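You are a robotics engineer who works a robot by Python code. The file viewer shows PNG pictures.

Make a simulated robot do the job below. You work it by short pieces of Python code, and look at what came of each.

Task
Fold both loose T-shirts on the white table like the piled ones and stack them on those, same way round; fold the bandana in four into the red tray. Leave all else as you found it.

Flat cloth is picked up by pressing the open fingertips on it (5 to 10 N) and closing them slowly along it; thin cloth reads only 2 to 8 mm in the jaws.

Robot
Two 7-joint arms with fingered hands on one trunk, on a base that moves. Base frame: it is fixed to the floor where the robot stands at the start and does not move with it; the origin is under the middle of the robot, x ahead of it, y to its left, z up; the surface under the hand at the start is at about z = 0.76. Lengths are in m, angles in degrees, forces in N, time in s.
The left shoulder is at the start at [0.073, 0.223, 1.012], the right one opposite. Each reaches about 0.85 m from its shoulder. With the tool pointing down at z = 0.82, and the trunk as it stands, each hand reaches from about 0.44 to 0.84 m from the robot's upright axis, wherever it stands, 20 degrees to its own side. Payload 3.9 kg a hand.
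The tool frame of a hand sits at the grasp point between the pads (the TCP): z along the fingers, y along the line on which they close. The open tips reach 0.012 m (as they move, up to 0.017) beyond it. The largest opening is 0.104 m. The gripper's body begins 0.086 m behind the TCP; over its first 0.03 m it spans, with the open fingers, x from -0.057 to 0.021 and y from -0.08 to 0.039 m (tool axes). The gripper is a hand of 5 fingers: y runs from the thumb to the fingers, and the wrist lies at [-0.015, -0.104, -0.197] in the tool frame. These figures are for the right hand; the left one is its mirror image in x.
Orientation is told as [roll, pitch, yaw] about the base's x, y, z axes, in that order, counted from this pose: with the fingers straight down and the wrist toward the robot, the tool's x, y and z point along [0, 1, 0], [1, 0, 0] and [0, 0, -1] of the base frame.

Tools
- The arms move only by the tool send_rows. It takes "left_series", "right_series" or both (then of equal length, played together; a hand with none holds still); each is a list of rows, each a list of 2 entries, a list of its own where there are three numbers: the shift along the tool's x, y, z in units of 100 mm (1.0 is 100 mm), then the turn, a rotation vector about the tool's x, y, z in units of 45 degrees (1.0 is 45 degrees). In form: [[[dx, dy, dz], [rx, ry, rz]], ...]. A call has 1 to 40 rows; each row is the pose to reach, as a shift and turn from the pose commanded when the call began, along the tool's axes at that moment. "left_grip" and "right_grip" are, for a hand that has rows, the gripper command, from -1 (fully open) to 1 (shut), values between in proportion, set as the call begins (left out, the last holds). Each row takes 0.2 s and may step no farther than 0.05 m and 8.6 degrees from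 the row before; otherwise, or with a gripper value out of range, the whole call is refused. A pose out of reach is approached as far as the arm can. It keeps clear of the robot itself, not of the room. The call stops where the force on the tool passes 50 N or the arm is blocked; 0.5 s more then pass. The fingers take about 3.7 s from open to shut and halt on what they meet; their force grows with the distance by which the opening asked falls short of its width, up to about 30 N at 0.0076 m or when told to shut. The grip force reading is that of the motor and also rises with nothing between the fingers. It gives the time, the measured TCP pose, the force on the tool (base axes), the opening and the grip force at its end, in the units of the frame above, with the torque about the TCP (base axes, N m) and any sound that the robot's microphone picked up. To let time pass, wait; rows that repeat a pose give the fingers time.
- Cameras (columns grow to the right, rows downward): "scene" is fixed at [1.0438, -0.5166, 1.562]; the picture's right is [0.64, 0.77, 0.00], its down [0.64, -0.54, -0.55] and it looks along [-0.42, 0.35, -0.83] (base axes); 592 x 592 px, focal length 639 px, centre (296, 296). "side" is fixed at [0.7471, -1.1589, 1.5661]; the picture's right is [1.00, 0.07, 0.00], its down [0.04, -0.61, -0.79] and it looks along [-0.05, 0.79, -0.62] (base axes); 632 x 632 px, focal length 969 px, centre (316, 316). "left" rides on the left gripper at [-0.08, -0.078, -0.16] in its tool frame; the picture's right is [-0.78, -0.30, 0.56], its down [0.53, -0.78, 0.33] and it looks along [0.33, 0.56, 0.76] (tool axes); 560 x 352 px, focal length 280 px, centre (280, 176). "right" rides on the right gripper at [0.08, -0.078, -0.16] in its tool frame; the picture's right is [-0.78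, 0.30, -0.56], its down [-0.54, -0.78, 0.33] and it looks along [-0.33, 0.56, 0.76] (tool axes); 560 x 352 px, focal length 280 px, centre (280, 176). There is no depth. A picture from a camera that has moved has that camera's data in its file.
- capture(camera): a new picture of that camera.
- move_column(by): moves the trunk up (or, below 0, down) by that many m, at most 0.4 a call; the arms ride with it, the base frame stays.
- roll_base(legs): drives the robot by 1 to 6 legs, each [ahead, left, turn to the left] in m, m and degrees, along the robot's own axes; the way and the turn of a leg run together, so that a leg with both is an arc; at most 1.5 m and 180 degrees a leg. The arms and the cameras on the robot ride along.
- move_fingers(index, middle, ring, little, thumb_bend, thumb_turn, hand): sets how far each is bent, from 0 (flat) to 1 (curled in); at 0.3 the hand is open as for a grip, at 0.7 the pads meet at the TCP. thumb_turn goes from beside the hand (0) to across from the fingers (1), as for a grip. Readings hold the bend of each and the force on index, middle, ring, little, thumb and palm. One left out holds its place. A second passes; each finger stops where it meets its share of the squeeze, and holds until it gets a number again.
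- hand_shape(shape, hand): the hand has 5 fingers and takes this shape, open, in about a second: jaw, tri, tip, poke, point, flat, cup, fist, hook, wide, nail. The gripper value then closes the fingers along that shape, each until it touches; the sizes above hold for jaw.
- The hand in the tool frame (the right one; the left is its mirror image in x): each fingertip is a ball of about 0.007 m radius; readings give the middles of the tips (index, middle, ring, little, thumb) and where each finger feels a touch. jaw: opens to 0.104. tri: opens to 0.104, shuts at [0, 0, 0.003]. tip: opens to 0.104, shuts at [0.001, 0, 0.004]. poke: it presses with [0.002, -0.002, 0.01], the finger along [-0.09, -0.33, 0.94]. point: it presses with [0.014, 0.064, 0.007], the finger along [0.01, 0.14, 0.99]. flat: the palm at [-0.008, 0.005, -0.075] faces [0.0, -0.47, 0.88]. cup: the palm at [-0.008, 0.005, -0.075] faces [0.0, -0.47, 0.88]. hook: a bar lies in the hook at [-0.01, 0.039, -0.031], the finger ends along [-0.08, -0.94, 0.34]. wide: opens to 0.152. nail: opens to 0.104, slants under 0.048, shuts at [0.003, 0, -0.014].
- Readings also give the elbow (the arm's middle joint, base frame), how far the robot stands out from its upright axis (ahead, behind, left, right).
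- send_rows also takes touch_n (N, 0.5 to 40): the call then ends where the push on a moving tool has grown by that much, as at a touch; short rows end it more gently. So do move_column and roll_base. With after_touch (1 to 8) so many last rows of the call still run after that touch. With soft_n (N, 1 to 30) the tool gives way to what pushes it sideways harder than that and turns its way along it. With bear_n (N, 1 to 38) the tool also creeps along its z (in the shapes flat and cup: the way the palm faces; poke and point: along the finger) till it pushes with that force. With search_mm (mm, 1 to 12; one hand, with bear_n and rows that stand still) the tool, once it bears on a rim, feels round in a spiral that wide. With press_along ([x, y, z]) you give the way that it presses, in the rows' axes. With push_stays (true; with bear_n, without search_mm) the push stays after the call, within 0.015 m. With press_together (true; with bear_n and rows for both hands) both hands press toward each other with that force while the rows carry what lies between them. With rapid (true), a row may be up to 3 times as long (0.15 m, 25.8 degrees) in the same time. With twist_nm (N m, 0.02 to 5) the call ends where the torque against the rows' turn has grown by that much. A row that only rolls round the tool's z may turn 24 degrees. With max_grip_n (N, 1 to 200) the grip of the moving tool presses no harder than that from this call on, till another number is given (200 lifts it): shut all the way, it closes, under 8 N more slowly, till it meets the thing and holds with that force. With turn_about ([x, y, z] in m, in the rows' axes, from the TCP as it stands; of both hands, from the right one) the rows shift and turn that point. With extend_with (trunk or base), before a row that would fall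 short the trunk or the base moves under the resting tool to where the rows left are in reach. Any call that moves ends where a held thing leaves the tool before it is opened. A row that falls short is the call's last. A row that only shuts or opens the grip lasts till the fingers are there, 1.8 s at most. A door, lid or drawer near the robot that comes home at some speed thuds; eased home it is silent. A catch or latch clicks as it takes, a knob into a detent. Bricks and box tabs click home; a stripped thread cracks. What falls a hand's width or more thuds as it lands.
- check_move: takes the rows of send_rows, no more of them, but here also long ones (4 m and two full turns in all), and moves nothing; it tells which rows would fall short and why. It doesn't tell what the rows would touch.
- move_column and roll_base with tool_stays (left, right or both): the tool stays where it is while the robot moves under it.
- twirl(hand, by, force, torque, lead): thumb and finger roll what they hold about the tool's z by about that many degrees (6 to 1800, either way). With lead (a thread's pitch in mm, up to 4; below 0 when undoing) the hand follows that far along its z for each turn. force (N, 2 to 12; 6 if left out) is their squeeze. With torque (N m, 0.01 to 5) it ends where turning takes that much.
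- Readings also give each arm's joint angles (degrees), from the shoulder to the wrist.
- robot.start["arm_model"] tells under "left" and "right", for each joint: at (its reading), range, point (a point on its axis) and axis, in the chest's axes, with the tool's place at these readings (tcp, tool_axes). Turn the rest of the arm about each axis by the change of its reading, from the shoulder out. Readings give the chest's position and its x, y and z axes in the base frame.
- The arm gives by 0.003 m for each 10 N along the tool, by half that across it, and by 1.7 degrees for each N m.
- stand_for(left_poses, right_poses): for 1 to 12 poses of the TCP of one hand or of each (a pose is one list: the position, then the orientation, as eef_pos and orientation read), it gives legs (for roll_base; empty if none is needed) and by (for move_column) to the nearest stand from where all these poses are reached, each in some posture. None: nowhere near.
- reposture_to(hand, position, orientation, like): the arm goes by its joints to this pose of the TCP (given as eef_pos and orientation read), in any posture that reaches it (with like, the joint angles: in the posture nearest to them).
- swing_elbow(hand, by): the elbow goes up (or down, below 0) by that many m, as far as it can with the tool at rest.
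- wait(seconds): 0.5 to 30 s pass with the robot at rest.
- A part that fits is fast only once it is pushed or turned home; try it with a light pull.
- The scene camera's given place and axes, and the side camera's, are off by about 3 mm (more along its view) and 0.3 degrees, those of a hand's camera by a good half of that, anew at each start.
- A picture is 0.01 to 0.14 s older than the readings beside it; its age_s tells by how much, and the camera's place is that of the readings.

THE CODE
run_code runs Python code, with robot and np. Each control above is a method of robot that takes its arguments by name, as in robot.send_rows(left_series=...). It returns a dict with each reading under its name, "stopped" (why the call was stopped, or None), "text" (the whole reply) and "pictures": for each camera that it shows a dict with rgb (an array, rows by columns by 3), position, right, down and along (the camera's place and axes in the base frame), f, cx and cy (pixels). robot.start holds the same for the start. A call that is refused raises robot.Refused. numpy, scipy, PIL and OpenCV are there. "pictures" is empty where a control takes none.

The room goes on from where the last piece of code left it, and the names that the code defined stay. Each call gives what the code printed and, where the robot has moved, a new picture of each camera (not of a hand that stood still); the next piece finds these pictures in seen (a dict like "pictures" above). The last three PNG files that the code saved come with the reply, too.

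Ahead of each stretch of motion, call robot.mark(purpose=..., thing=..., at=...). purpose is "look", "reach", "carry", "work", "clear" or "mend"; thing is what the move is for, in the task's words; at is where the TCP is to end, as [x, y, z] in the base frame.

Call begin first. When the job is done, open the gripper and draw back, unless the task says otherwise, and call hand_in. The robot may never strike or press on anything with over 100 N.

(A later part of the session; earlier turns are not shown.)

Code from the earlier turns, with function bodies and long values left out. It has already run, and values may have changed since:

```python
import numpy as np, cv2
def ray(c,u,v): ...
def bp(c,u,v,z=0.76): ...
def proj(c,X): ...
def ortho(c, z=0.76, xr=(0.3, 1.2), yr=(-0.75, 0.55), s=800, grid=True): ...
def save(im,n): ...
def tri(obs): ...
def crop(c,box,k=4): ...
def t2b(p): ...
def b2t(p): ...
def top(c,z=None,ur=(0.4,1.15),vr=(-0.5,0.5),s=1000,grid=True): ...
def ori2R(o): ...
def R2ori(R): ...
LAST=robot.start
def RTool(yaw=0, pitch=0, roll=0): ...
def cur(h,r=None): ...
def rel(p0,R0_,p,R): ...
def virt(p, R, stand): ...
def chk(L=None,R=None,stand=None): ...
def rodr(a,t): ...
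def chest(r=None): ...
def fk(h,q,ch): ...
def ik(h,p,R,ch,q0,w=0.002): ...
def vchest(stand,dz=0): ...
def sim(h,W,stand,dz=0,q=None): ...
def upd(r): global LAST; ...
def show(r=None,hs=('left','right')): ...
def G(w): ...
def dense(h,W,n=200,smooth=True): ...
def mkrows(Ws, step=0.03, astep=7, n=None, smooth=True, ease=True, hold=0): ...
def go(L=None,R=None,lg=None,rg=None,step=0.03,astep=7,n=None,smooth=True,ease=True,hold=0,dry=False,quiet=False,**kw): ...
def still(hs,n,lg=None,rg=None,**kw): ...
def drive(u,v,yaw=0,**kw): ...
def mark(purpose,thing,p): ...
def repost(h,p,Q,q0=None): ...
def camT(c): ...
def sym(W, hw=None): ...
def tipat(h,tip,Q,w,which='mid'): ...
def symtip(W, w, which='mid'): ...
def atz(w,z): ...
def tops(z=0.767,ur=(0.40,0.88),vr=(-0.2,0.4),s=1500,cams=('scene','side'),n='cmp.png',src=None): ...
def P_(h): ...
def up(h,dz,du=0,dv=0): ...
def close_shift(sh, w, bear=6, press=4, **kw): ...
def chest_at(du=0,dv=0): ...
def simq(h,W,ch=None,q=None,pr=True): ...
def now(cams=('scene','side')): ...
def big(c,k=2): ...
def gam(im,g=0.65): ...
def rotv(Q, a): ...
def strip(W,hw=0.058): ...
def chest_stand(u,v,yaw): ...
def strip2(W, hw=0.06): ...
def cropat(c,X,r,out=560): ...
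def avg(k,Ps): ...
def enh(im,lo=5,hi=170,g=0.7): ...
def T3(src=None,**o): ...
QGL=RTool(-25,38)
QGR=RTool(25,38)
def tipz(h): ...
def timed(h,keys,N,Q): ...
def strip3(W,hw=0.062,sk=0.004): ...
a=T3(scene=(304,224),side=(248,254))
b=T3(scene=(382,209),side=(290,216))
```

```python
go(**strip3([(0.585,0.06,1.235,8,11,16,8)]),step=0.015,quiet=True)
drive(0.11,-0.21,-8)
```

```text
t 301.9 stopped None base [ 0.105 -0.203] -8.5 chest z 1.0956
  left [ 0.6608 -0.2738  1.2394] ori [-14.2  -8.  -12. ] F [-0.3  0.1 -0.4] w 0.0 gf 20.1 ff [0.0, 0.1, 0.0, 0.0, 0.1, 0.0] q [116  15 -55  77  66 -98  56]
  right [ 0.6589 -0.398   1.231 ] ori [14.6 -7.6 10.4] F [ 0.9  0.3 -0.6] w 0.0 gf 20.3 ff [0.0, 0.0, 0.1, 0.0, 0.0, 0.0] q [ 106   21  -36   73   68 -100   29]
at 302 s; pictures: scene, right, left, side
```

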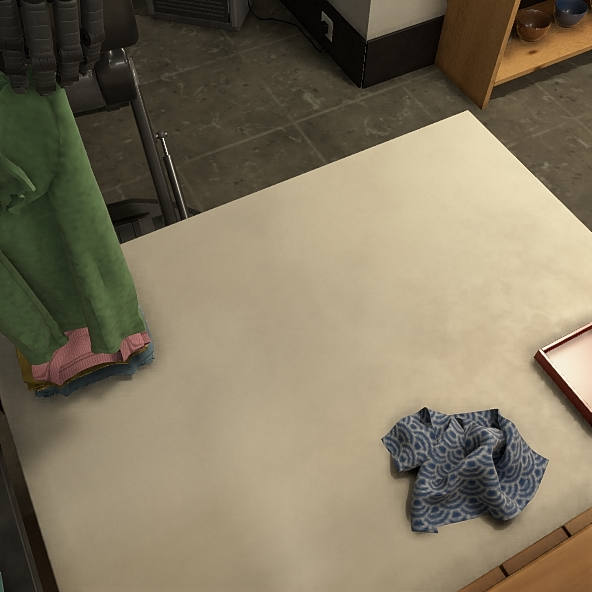

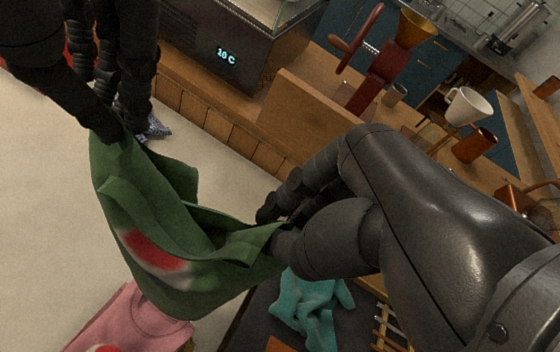

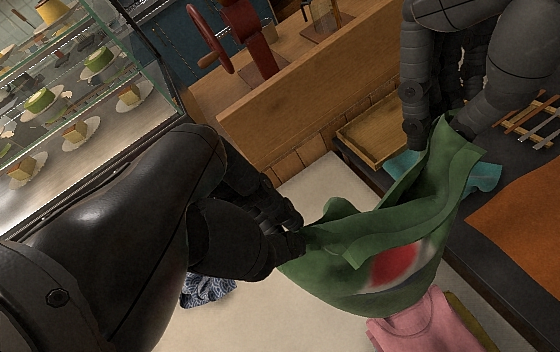

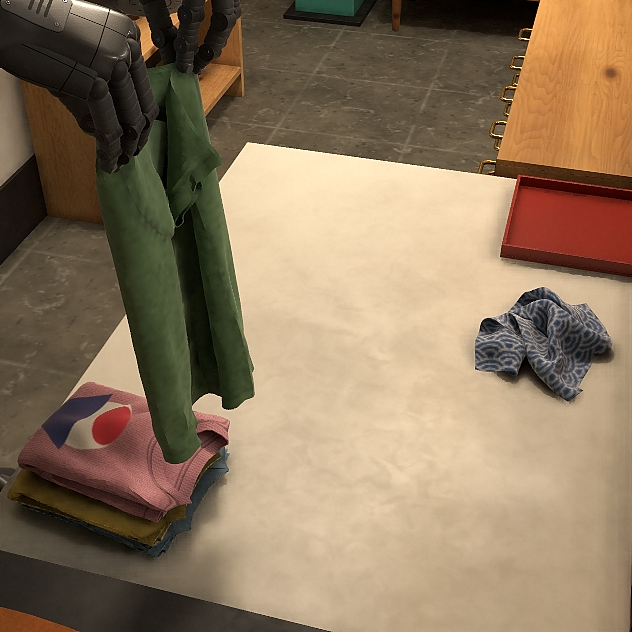

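```python
import inspect
S=now(['scene','side','left','right'])
print(type(S), S.keys() if hasattr(S,'keys') else None)
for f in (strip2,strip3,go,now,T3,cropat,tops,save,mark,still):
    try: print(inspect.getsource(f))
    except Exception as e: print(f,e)
show()
```

```text
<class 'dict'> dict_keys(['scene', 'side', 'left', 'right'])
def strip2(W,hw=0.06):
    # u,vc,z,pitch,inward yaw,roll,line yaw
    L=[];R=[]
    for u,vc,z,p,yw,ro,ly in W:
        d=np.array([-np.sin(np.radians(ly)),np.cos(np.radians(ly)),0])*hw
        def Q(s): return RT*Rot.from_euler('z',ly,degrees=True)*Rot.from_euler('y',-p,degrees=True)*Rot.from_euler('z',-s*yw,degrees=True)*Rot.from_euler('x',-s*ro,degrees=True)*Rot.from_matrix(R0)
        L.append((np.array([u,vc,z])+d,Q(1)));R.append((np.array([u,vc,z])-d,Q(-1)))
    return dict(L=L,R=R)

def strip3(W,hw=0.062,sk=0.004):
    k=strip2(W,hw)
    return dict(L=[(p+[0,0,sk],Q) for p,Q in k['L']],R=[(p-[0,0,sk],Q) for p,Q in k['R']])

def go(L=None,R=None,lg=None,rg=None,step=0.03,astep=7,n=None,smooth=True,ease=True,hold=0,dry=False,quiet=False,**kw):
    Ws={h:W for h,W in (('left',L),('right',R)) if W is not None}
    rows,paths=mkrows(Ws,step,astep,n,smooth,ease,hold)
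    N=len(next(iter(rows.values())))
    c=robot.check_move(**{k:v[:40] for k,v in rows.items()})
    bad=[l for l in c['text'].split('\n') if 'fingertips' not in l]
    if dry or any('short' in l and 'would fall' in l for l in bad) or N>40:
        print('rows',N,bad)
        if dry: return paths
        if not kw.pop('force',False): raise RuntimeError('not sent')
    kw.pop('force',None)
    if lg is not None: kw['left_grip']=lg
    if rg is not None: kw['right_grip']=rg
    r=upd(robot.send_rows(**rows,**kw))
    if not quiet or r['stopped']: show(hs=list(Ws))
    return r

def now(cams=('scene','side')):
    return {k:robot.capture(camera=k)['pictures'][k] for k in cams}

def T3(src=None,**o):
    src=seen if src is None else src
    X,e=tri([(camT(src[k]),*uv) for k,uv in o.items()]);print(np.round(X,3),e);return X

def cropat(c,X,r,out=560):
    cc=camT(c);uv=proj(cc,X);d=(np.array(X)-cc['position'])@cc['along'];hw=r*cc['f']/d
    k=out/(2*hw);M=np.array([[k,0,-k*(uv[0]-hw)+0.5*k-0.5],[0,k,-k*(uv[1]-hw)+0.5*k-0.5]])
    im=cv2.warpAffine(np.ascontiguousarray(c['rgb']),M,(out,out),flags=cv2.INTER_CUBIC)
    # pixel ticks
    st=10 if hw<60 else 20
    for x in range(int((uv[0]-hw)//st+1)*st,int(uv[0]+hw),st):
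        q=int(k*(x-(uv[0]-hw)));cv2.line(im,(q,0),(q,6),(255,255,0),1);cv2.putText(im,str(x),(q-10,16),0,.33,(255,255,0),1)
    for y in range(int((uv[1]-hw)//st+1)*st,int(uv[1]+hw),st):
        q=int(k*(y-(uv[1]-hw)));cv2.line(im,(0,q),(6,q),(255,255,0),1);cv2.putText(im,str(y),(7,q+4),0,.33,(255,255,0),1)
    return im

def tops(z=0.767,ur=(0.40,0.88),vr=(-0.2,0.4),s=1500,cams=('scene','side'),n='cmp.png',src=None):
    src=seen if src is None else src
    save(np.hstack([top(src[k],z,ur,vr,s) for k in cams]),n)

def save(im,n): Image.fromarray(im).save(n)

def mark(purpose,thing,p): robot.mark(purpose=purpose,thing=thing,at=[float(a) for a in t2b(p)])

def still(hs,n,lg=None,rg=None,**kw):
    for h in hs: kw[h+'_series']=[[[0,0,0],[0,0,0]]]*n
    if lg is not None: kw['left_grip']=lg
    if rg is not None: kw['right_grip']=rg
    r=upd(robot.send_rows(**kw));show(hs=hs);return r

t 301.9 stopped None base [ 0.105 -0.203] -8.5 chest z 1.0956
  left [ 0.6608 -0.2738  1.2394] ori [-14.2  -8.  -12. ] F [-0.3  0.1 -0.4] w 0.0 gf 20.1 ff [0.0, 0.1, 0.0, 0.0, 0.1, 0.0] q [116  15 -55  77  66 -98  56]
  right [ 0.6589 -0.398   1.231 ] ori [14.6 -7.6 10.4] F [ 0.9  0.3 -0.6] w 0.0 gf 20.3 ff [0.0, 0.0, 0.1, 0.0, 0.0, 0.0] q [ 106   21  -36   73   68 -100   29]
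at 304 s; pictures: none, as the robot has not moved
```

```python
a=np.hstack([cv2.resize(S['scene']['rgb'],(900,900),interpolation=cv2.INTER_CUBIC),cv2.resize(S['side']['rgb'],(900,900),interpolation=cv2.INTER_CUBIC)])
save(a,'a.png')
save(np.vstack([cv2.resize(S['left']['rgb'],(1120,704)),cv2.resize(S['right']['rgb'],(1120,704))]),'b.png')
save(np.hstack([cropat(S[k],np.array([0.66,-0.336,0.9]),0.17,800) for k in ('scene','side')]),'c.png')
```

```text
at 304 s; pictures: a.png, b.png, c.png
```

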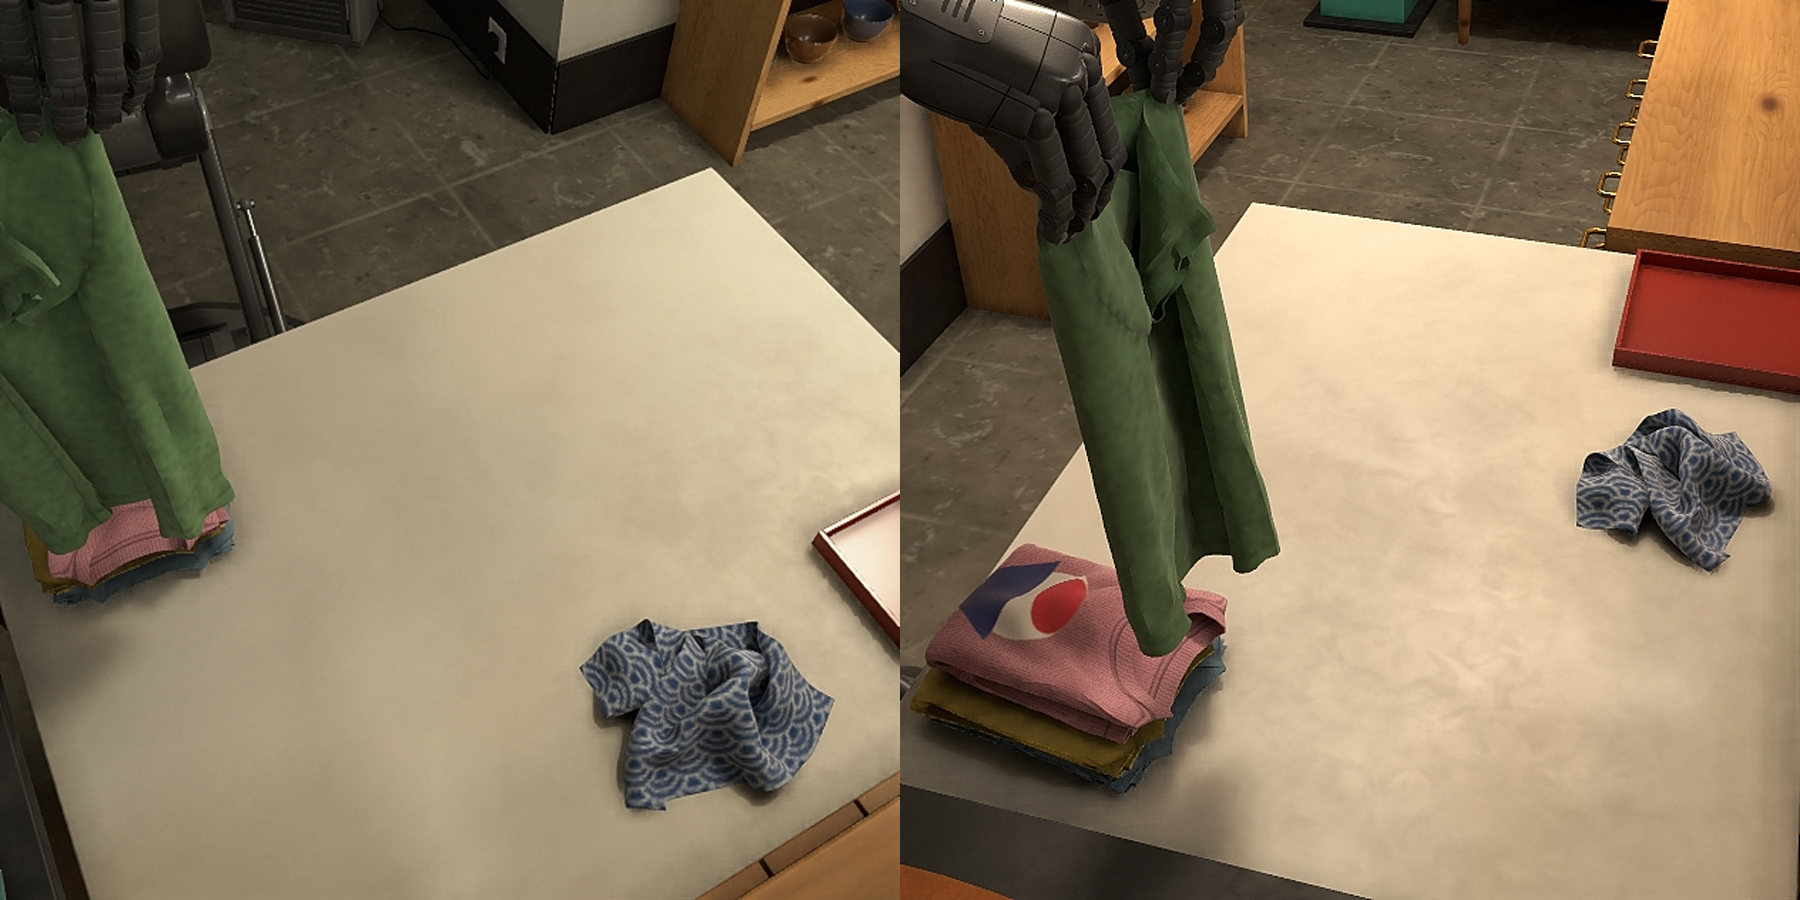

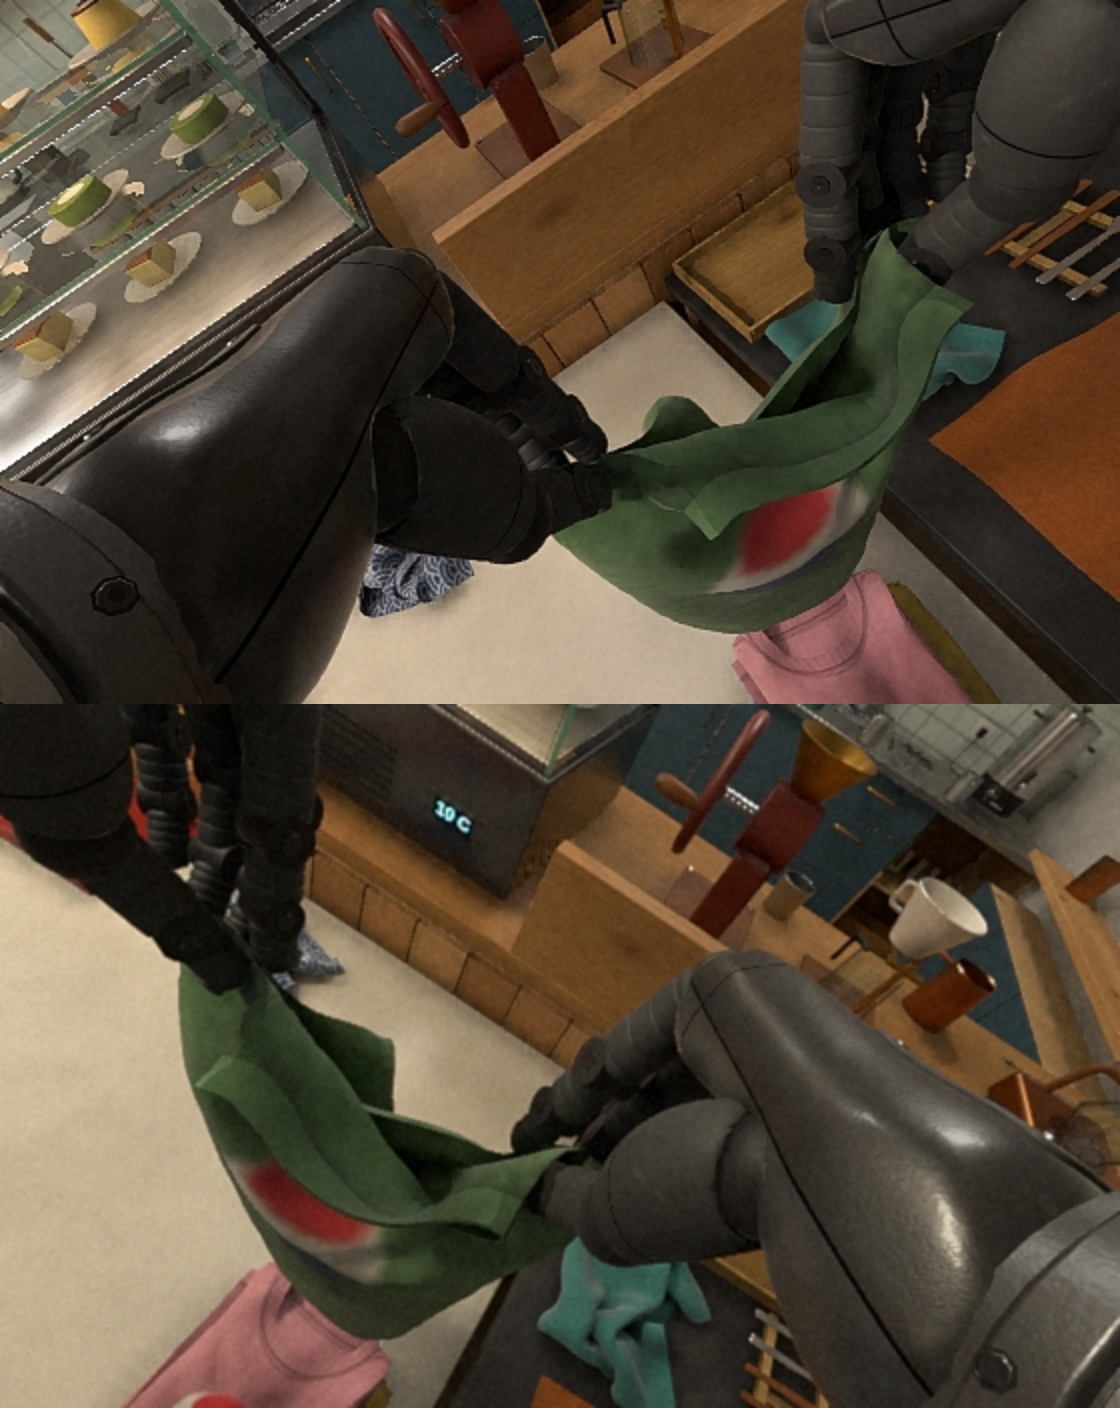

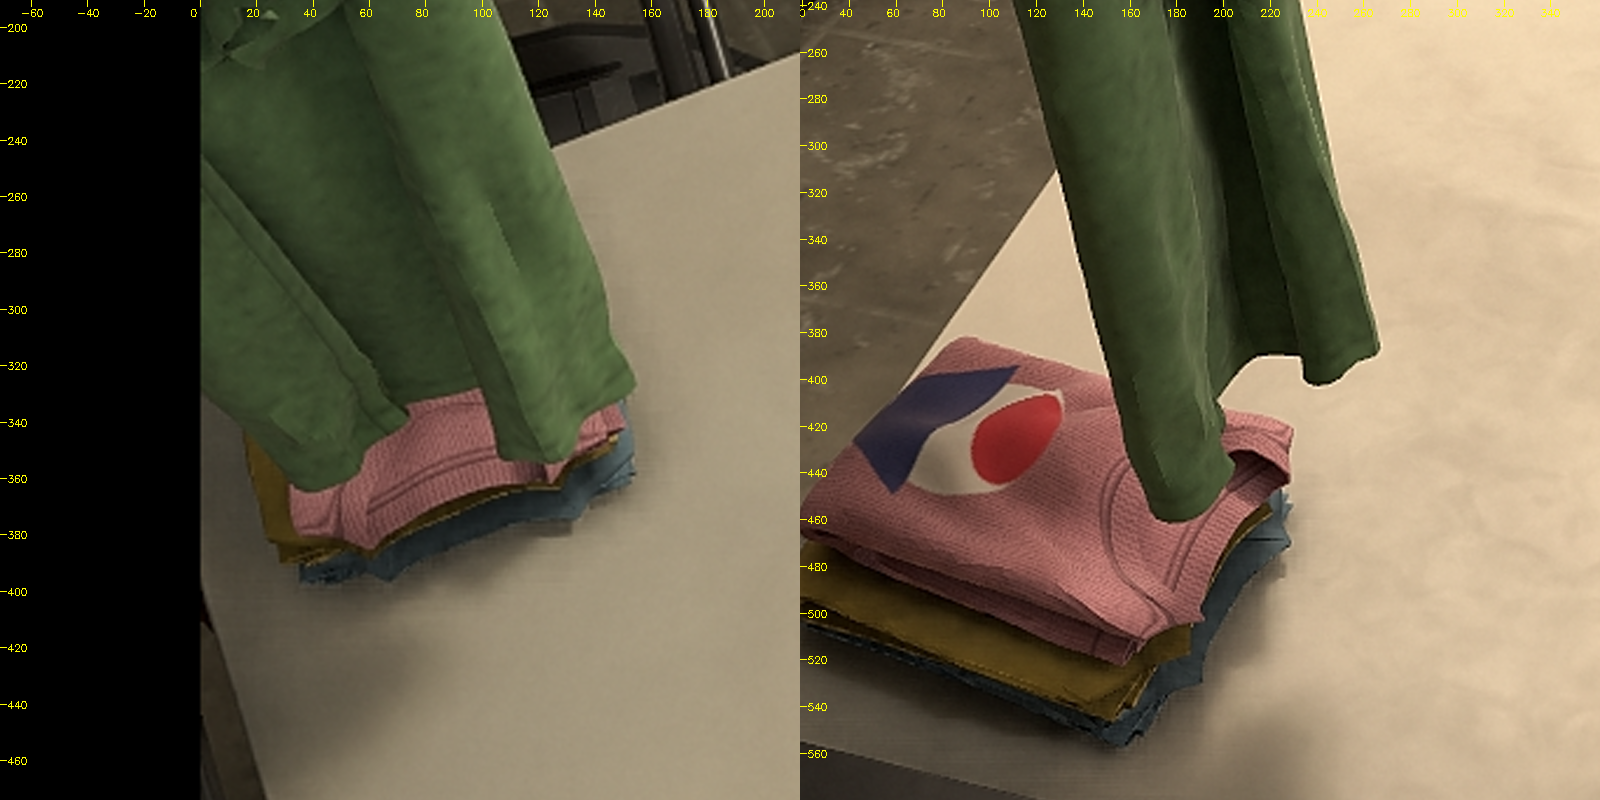

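```python
for sc,si in [((40,364),(182,461)),((57,357),(204,438)),((74,337),(200,416)),((108,352),(234,401)),((128,354),(248,400)),((154,327),(267,387)),((90,329),(220,390)),((60,385),(190,502)),((125,361),(228,441)),((150,341),(230,421)),((33,379),(165,512))]:
    T3(S,scene=sc,side=si)
tops(0.825,(0.42,0.76),(-0.48,-0.18),2200,src=S)
```

```text
[ 0.669 -0.384  0.876] [[-0.0, -0.1], [0.1, 0.1]]
[ 0.682 -0.361  0.892] [[0.4, 1.8], [-1.7, -1.5]]
[ 0.668 -0.336  0.894] [[0.5, 2.3], [-2.1, -2.0]]
[ 0.697 -0.305  0.89 ] [[-0.5, -2.3], [2.1, 1.8]]
[ 0.704 -0.285  0.876] [[-0.3, -1.3], [1.2, 1.1]]
[ 0.7   -0.248  0.875] [[2.0, 11.1], [-9.4, -9.1]]
[ 0.682 -0.314  0.915] [[0.7, 3.2], [-2.8, -2.7]]
[ 0.669 -0.379  0.813] [[0.1, 0.5], [-0.5, -0.4]]
[ 0.679 -0.293  0.819] [[0.1, 0.5], [-0.5, -0.4]]
[ 0.665 -0.254  0.811] [[0.5, 2.6], [-2.4, -2.1]]
[ 0.653 -0.406  0.824] [[0.3, 1.6], [-1.5, -1.4]]
at 304 s; pictures: cmp.png
```

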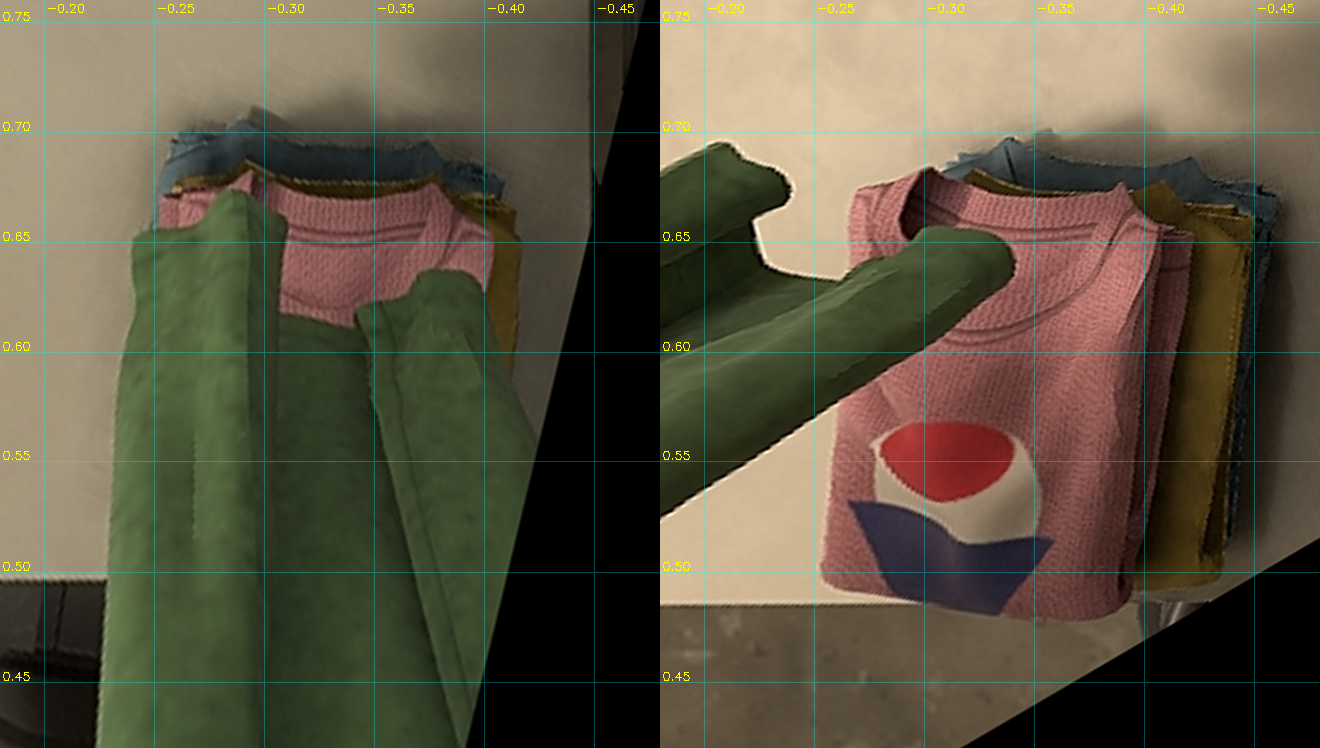

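```python
mark('carry','green T-shirt onto the pile',[0.64,-0.346,1.185])
go(**strip3([(0.644,-0.345,1.186,8,11,16,3)]),step=0.008)
S=now(['scene','side'])
save(np.hstack([cropat(S[k],np.array([0.62,-0.336,0.86]),0.17,800) for k in ('scene','side')]),'c.png')
```

```text
t 306.7 stopped None base [ 0.105 -0.203] -8.4 chest z 1.0956
  left [ 0.6409 -0.2818  1.1903] ori [-14.7  -7.9  -8.2] F [-0.1 -0.   0. ] w 0.0 gf 19.6 ff [0.1, 0.0, 0.0, 0.0, 0.0, 0.0] q [ 110   17  -56   89   63 -100   68]
  right [ 0.6476 -0.4061  1.1821] ori [14.3 -8.  14.2] F [ 1.1  0.3 -0.4] w 0.0 gf 19.9 ff [0.0, 0.0, 0.0, 0.0, 0.0, 0.0] q [ 97  25 -34  83  70 -99  27]
  > left joints allow a turn about the tool's z of: [130.0, -90.0]
  > right joints allow a turn about the tool's z of: [110.0, -80.0]
at 307 s; pictures: scene, right, left, side, c.png
```

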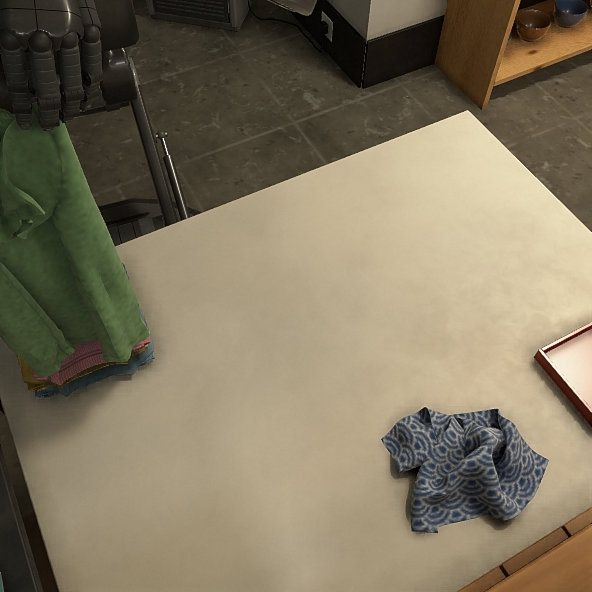

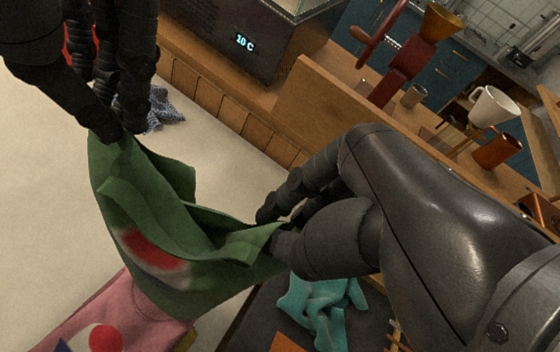

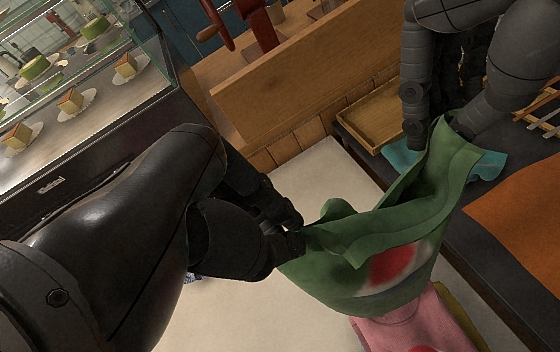

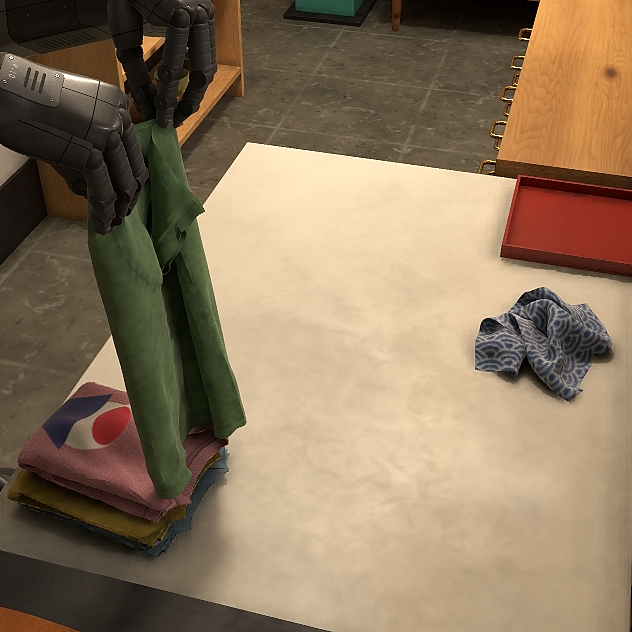

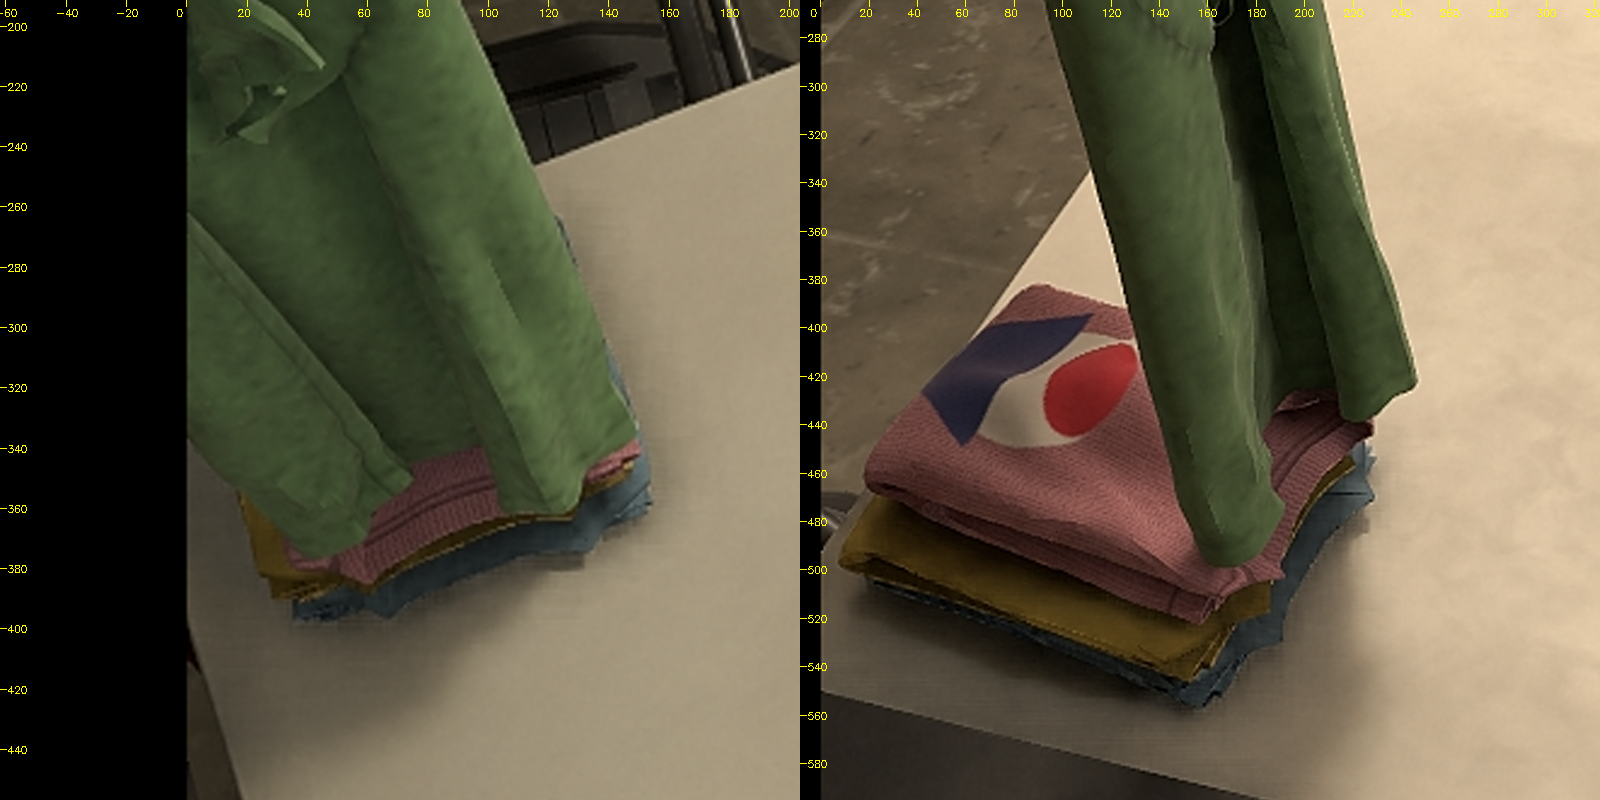

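```python
mark('work','green T-shirt: lay the lower half on the pile',[0.462,-0.338,1.012])
W=[(0.632,-0.345,1.167,8,11,16,3),(0.570,-0.343,1.138,10,10,16,1),(0.50,-0.340,1.072,10,9,17,-1),(0.462,-0.338,1.012,5,9,17,-3)]
go(**strip3(W),step=0.016)
S=now(['scene','side'])
save(np.hstack([cropat(S[k],np.array([0.57,-0.336,0.88]),0.19,800) for k in ('scene','side')]),'c.png')
tops(0.835,(0.42,0.76),(-0.48,-0.18),2200,src=S)
```

```text
t 310.8 stopped None base [ 0.105 -0.203] -8.4 chest z 1.0947
  left [ 0.4648 -0.2766  1.0159] ori [-16.   -4.8 -11.8] F [-0.1 -0.  -0.2] w 0.0 gf 20.5 ff [0.0, 0.1, 0.0, 0.1, 0.0, 0.0] q [104  24 -72 135  64 -99 108]
  right [ 0.4571 -0.4     1.0089] ori [16.5 -4.8  6.2] F [ 1.4  0.1 -0.1] w 0.0 gf 19.6 ff [0.1, 0.0, 0.0, 0.0, 0.1, 0.1] q [ 66  51 -28 140  74 -95  62]
  > left joints allow a turn about the tool's z of: [260.0, -120.0]
  > right joints allow a turn about the tool's z of: [150.0, -230.0]
at 311 s; pictures: scene, right, left, side, c.png, cmp.png
```

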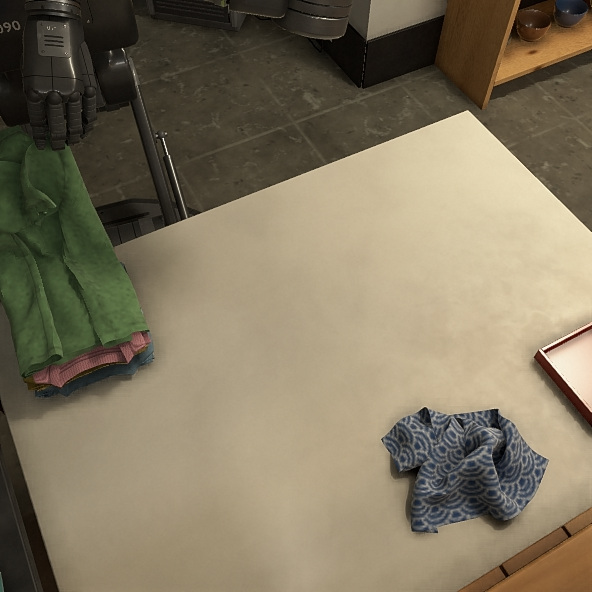

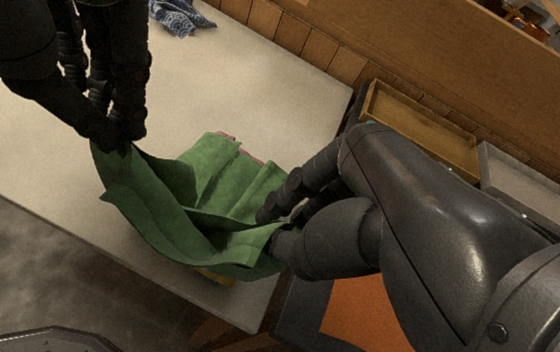

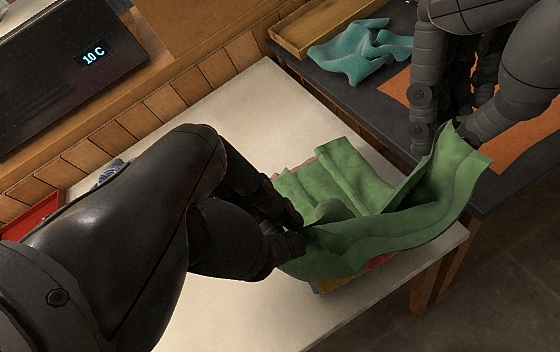

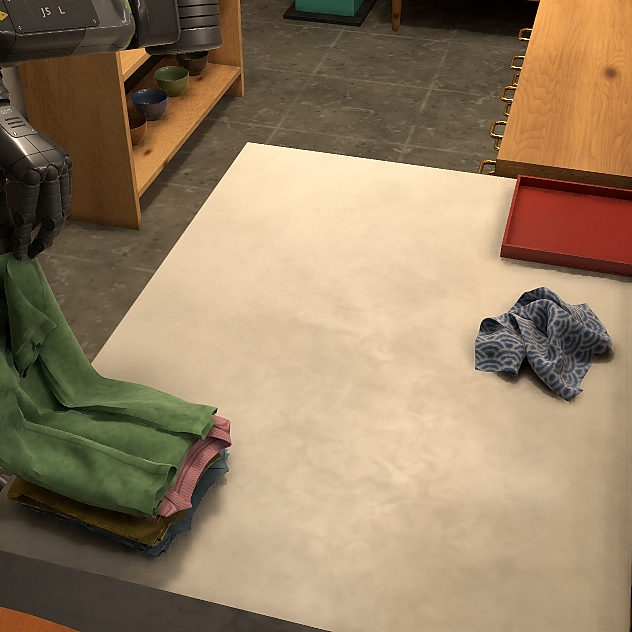

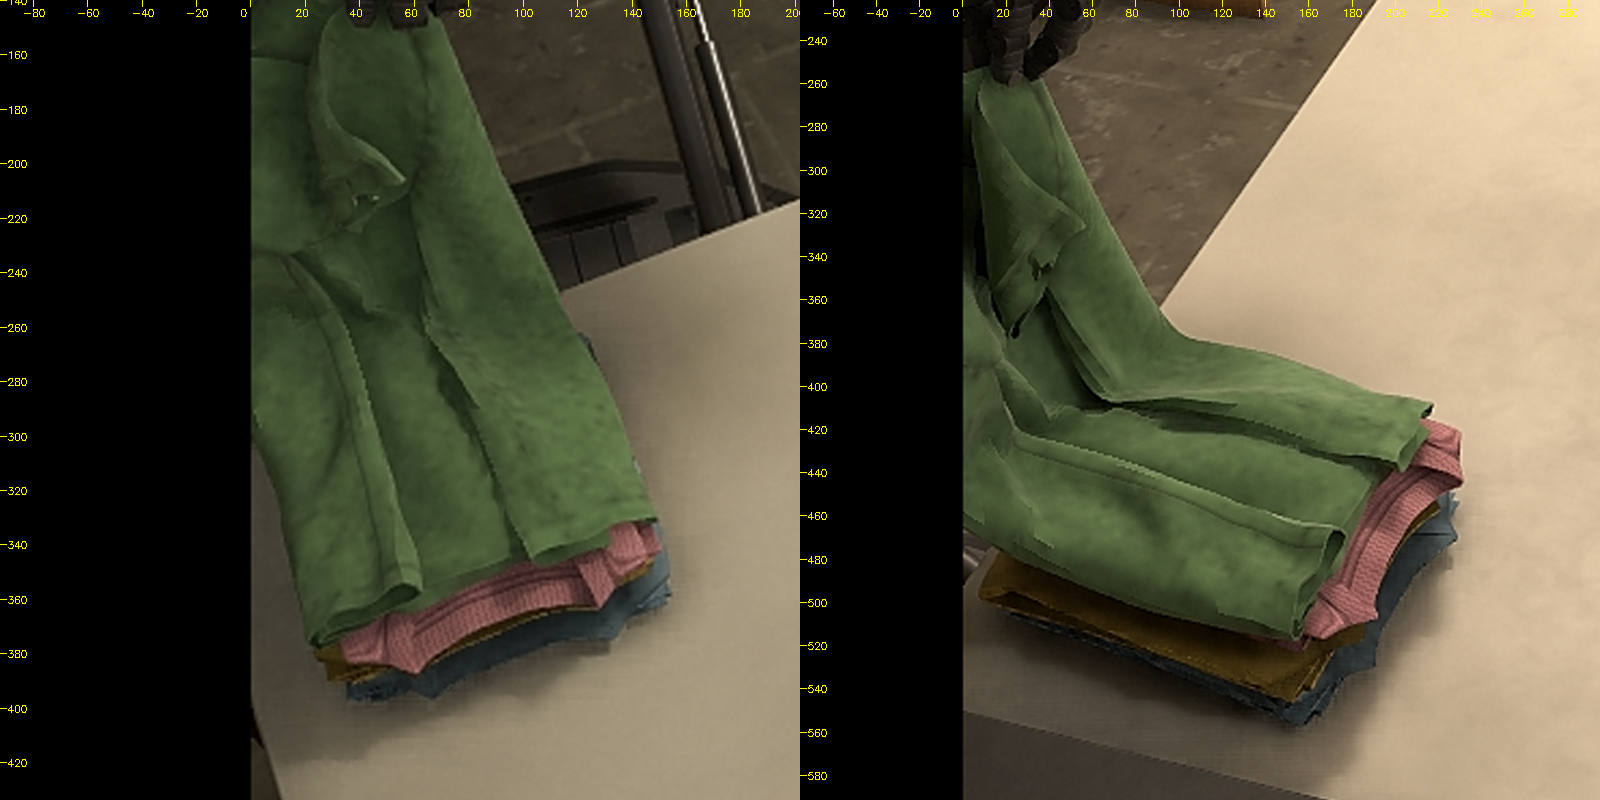

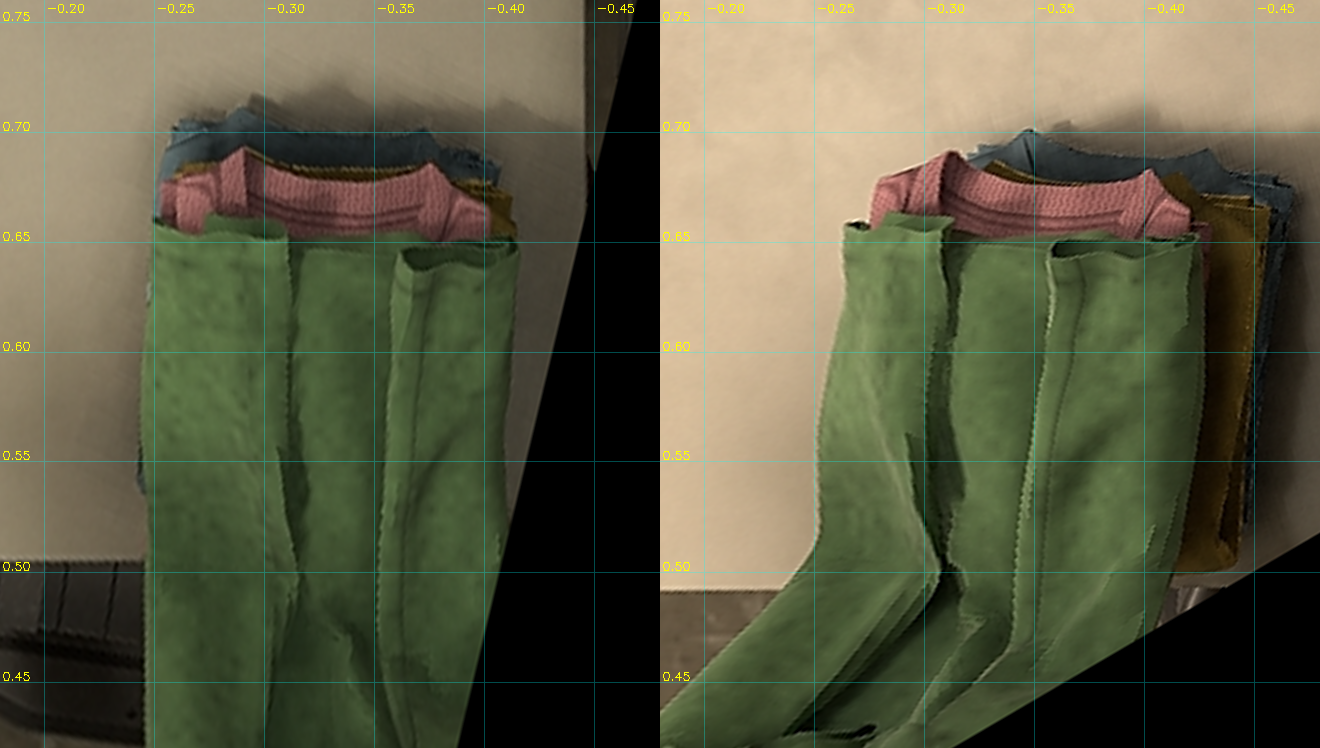

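```python
mark('work','green T-shirt: fold the upper half over onto the pile',[0.628,-0.334,0.873])
W=[(0.485,-0.341,0.992,-3,10,17,-3),(0.533,-0.345,0.966,-16,12,17,-3),(0.580,-0.345,0.928,-30,14,17,-4),(0.608,-0.339,0.897,-38,15,17,-4),(0.626,-0.334,0.874,-42,15,17,-4)]
go(**strip3(W),step=0.014,astep=4)
S=now(['scene','side'])
save(np.hstack([cropat(S[k],np.array([0.59,-0.336,0.86]),0.17,800) for k in ('scene','side')]),'c.png')
tops(0.86,(0.42,0.76),(-0.48,-0.18),2200,src=S)
```

```text
t 314.9 stopped None base [ 0.105 -0.203] -8.4 chest z 1.0956
  left [ 0.6299 -0.2719  0.8777] ori [-30.1  40.1 -24. ] F [-0.3  0.   0.2] w 0.0 gf 20.0 ff [0.1, 0.0, 0.0, 0.1, 0.0, 0.0] q [ 84  19 -70  68  93 -86  50]
  right [ 0.6222 -0.3962  0.8696] ori [29.8 40.3 15.2] F [-0.   0.2 -0.8] w 0.0 gf 19.8 ff [0.0, 0.0, 0.0, 0.0, 0.0, 0.0] q [  75   21  -49   62   79 -103   29]
  > left joints allow a turn about the tool's z of: [80.0, -70.0]
  > right joints allow a turn about the tool's z of: [70.0, -60.0]
at 315 s; pictures: scene, right, left, side, c.png, cmp.png
```

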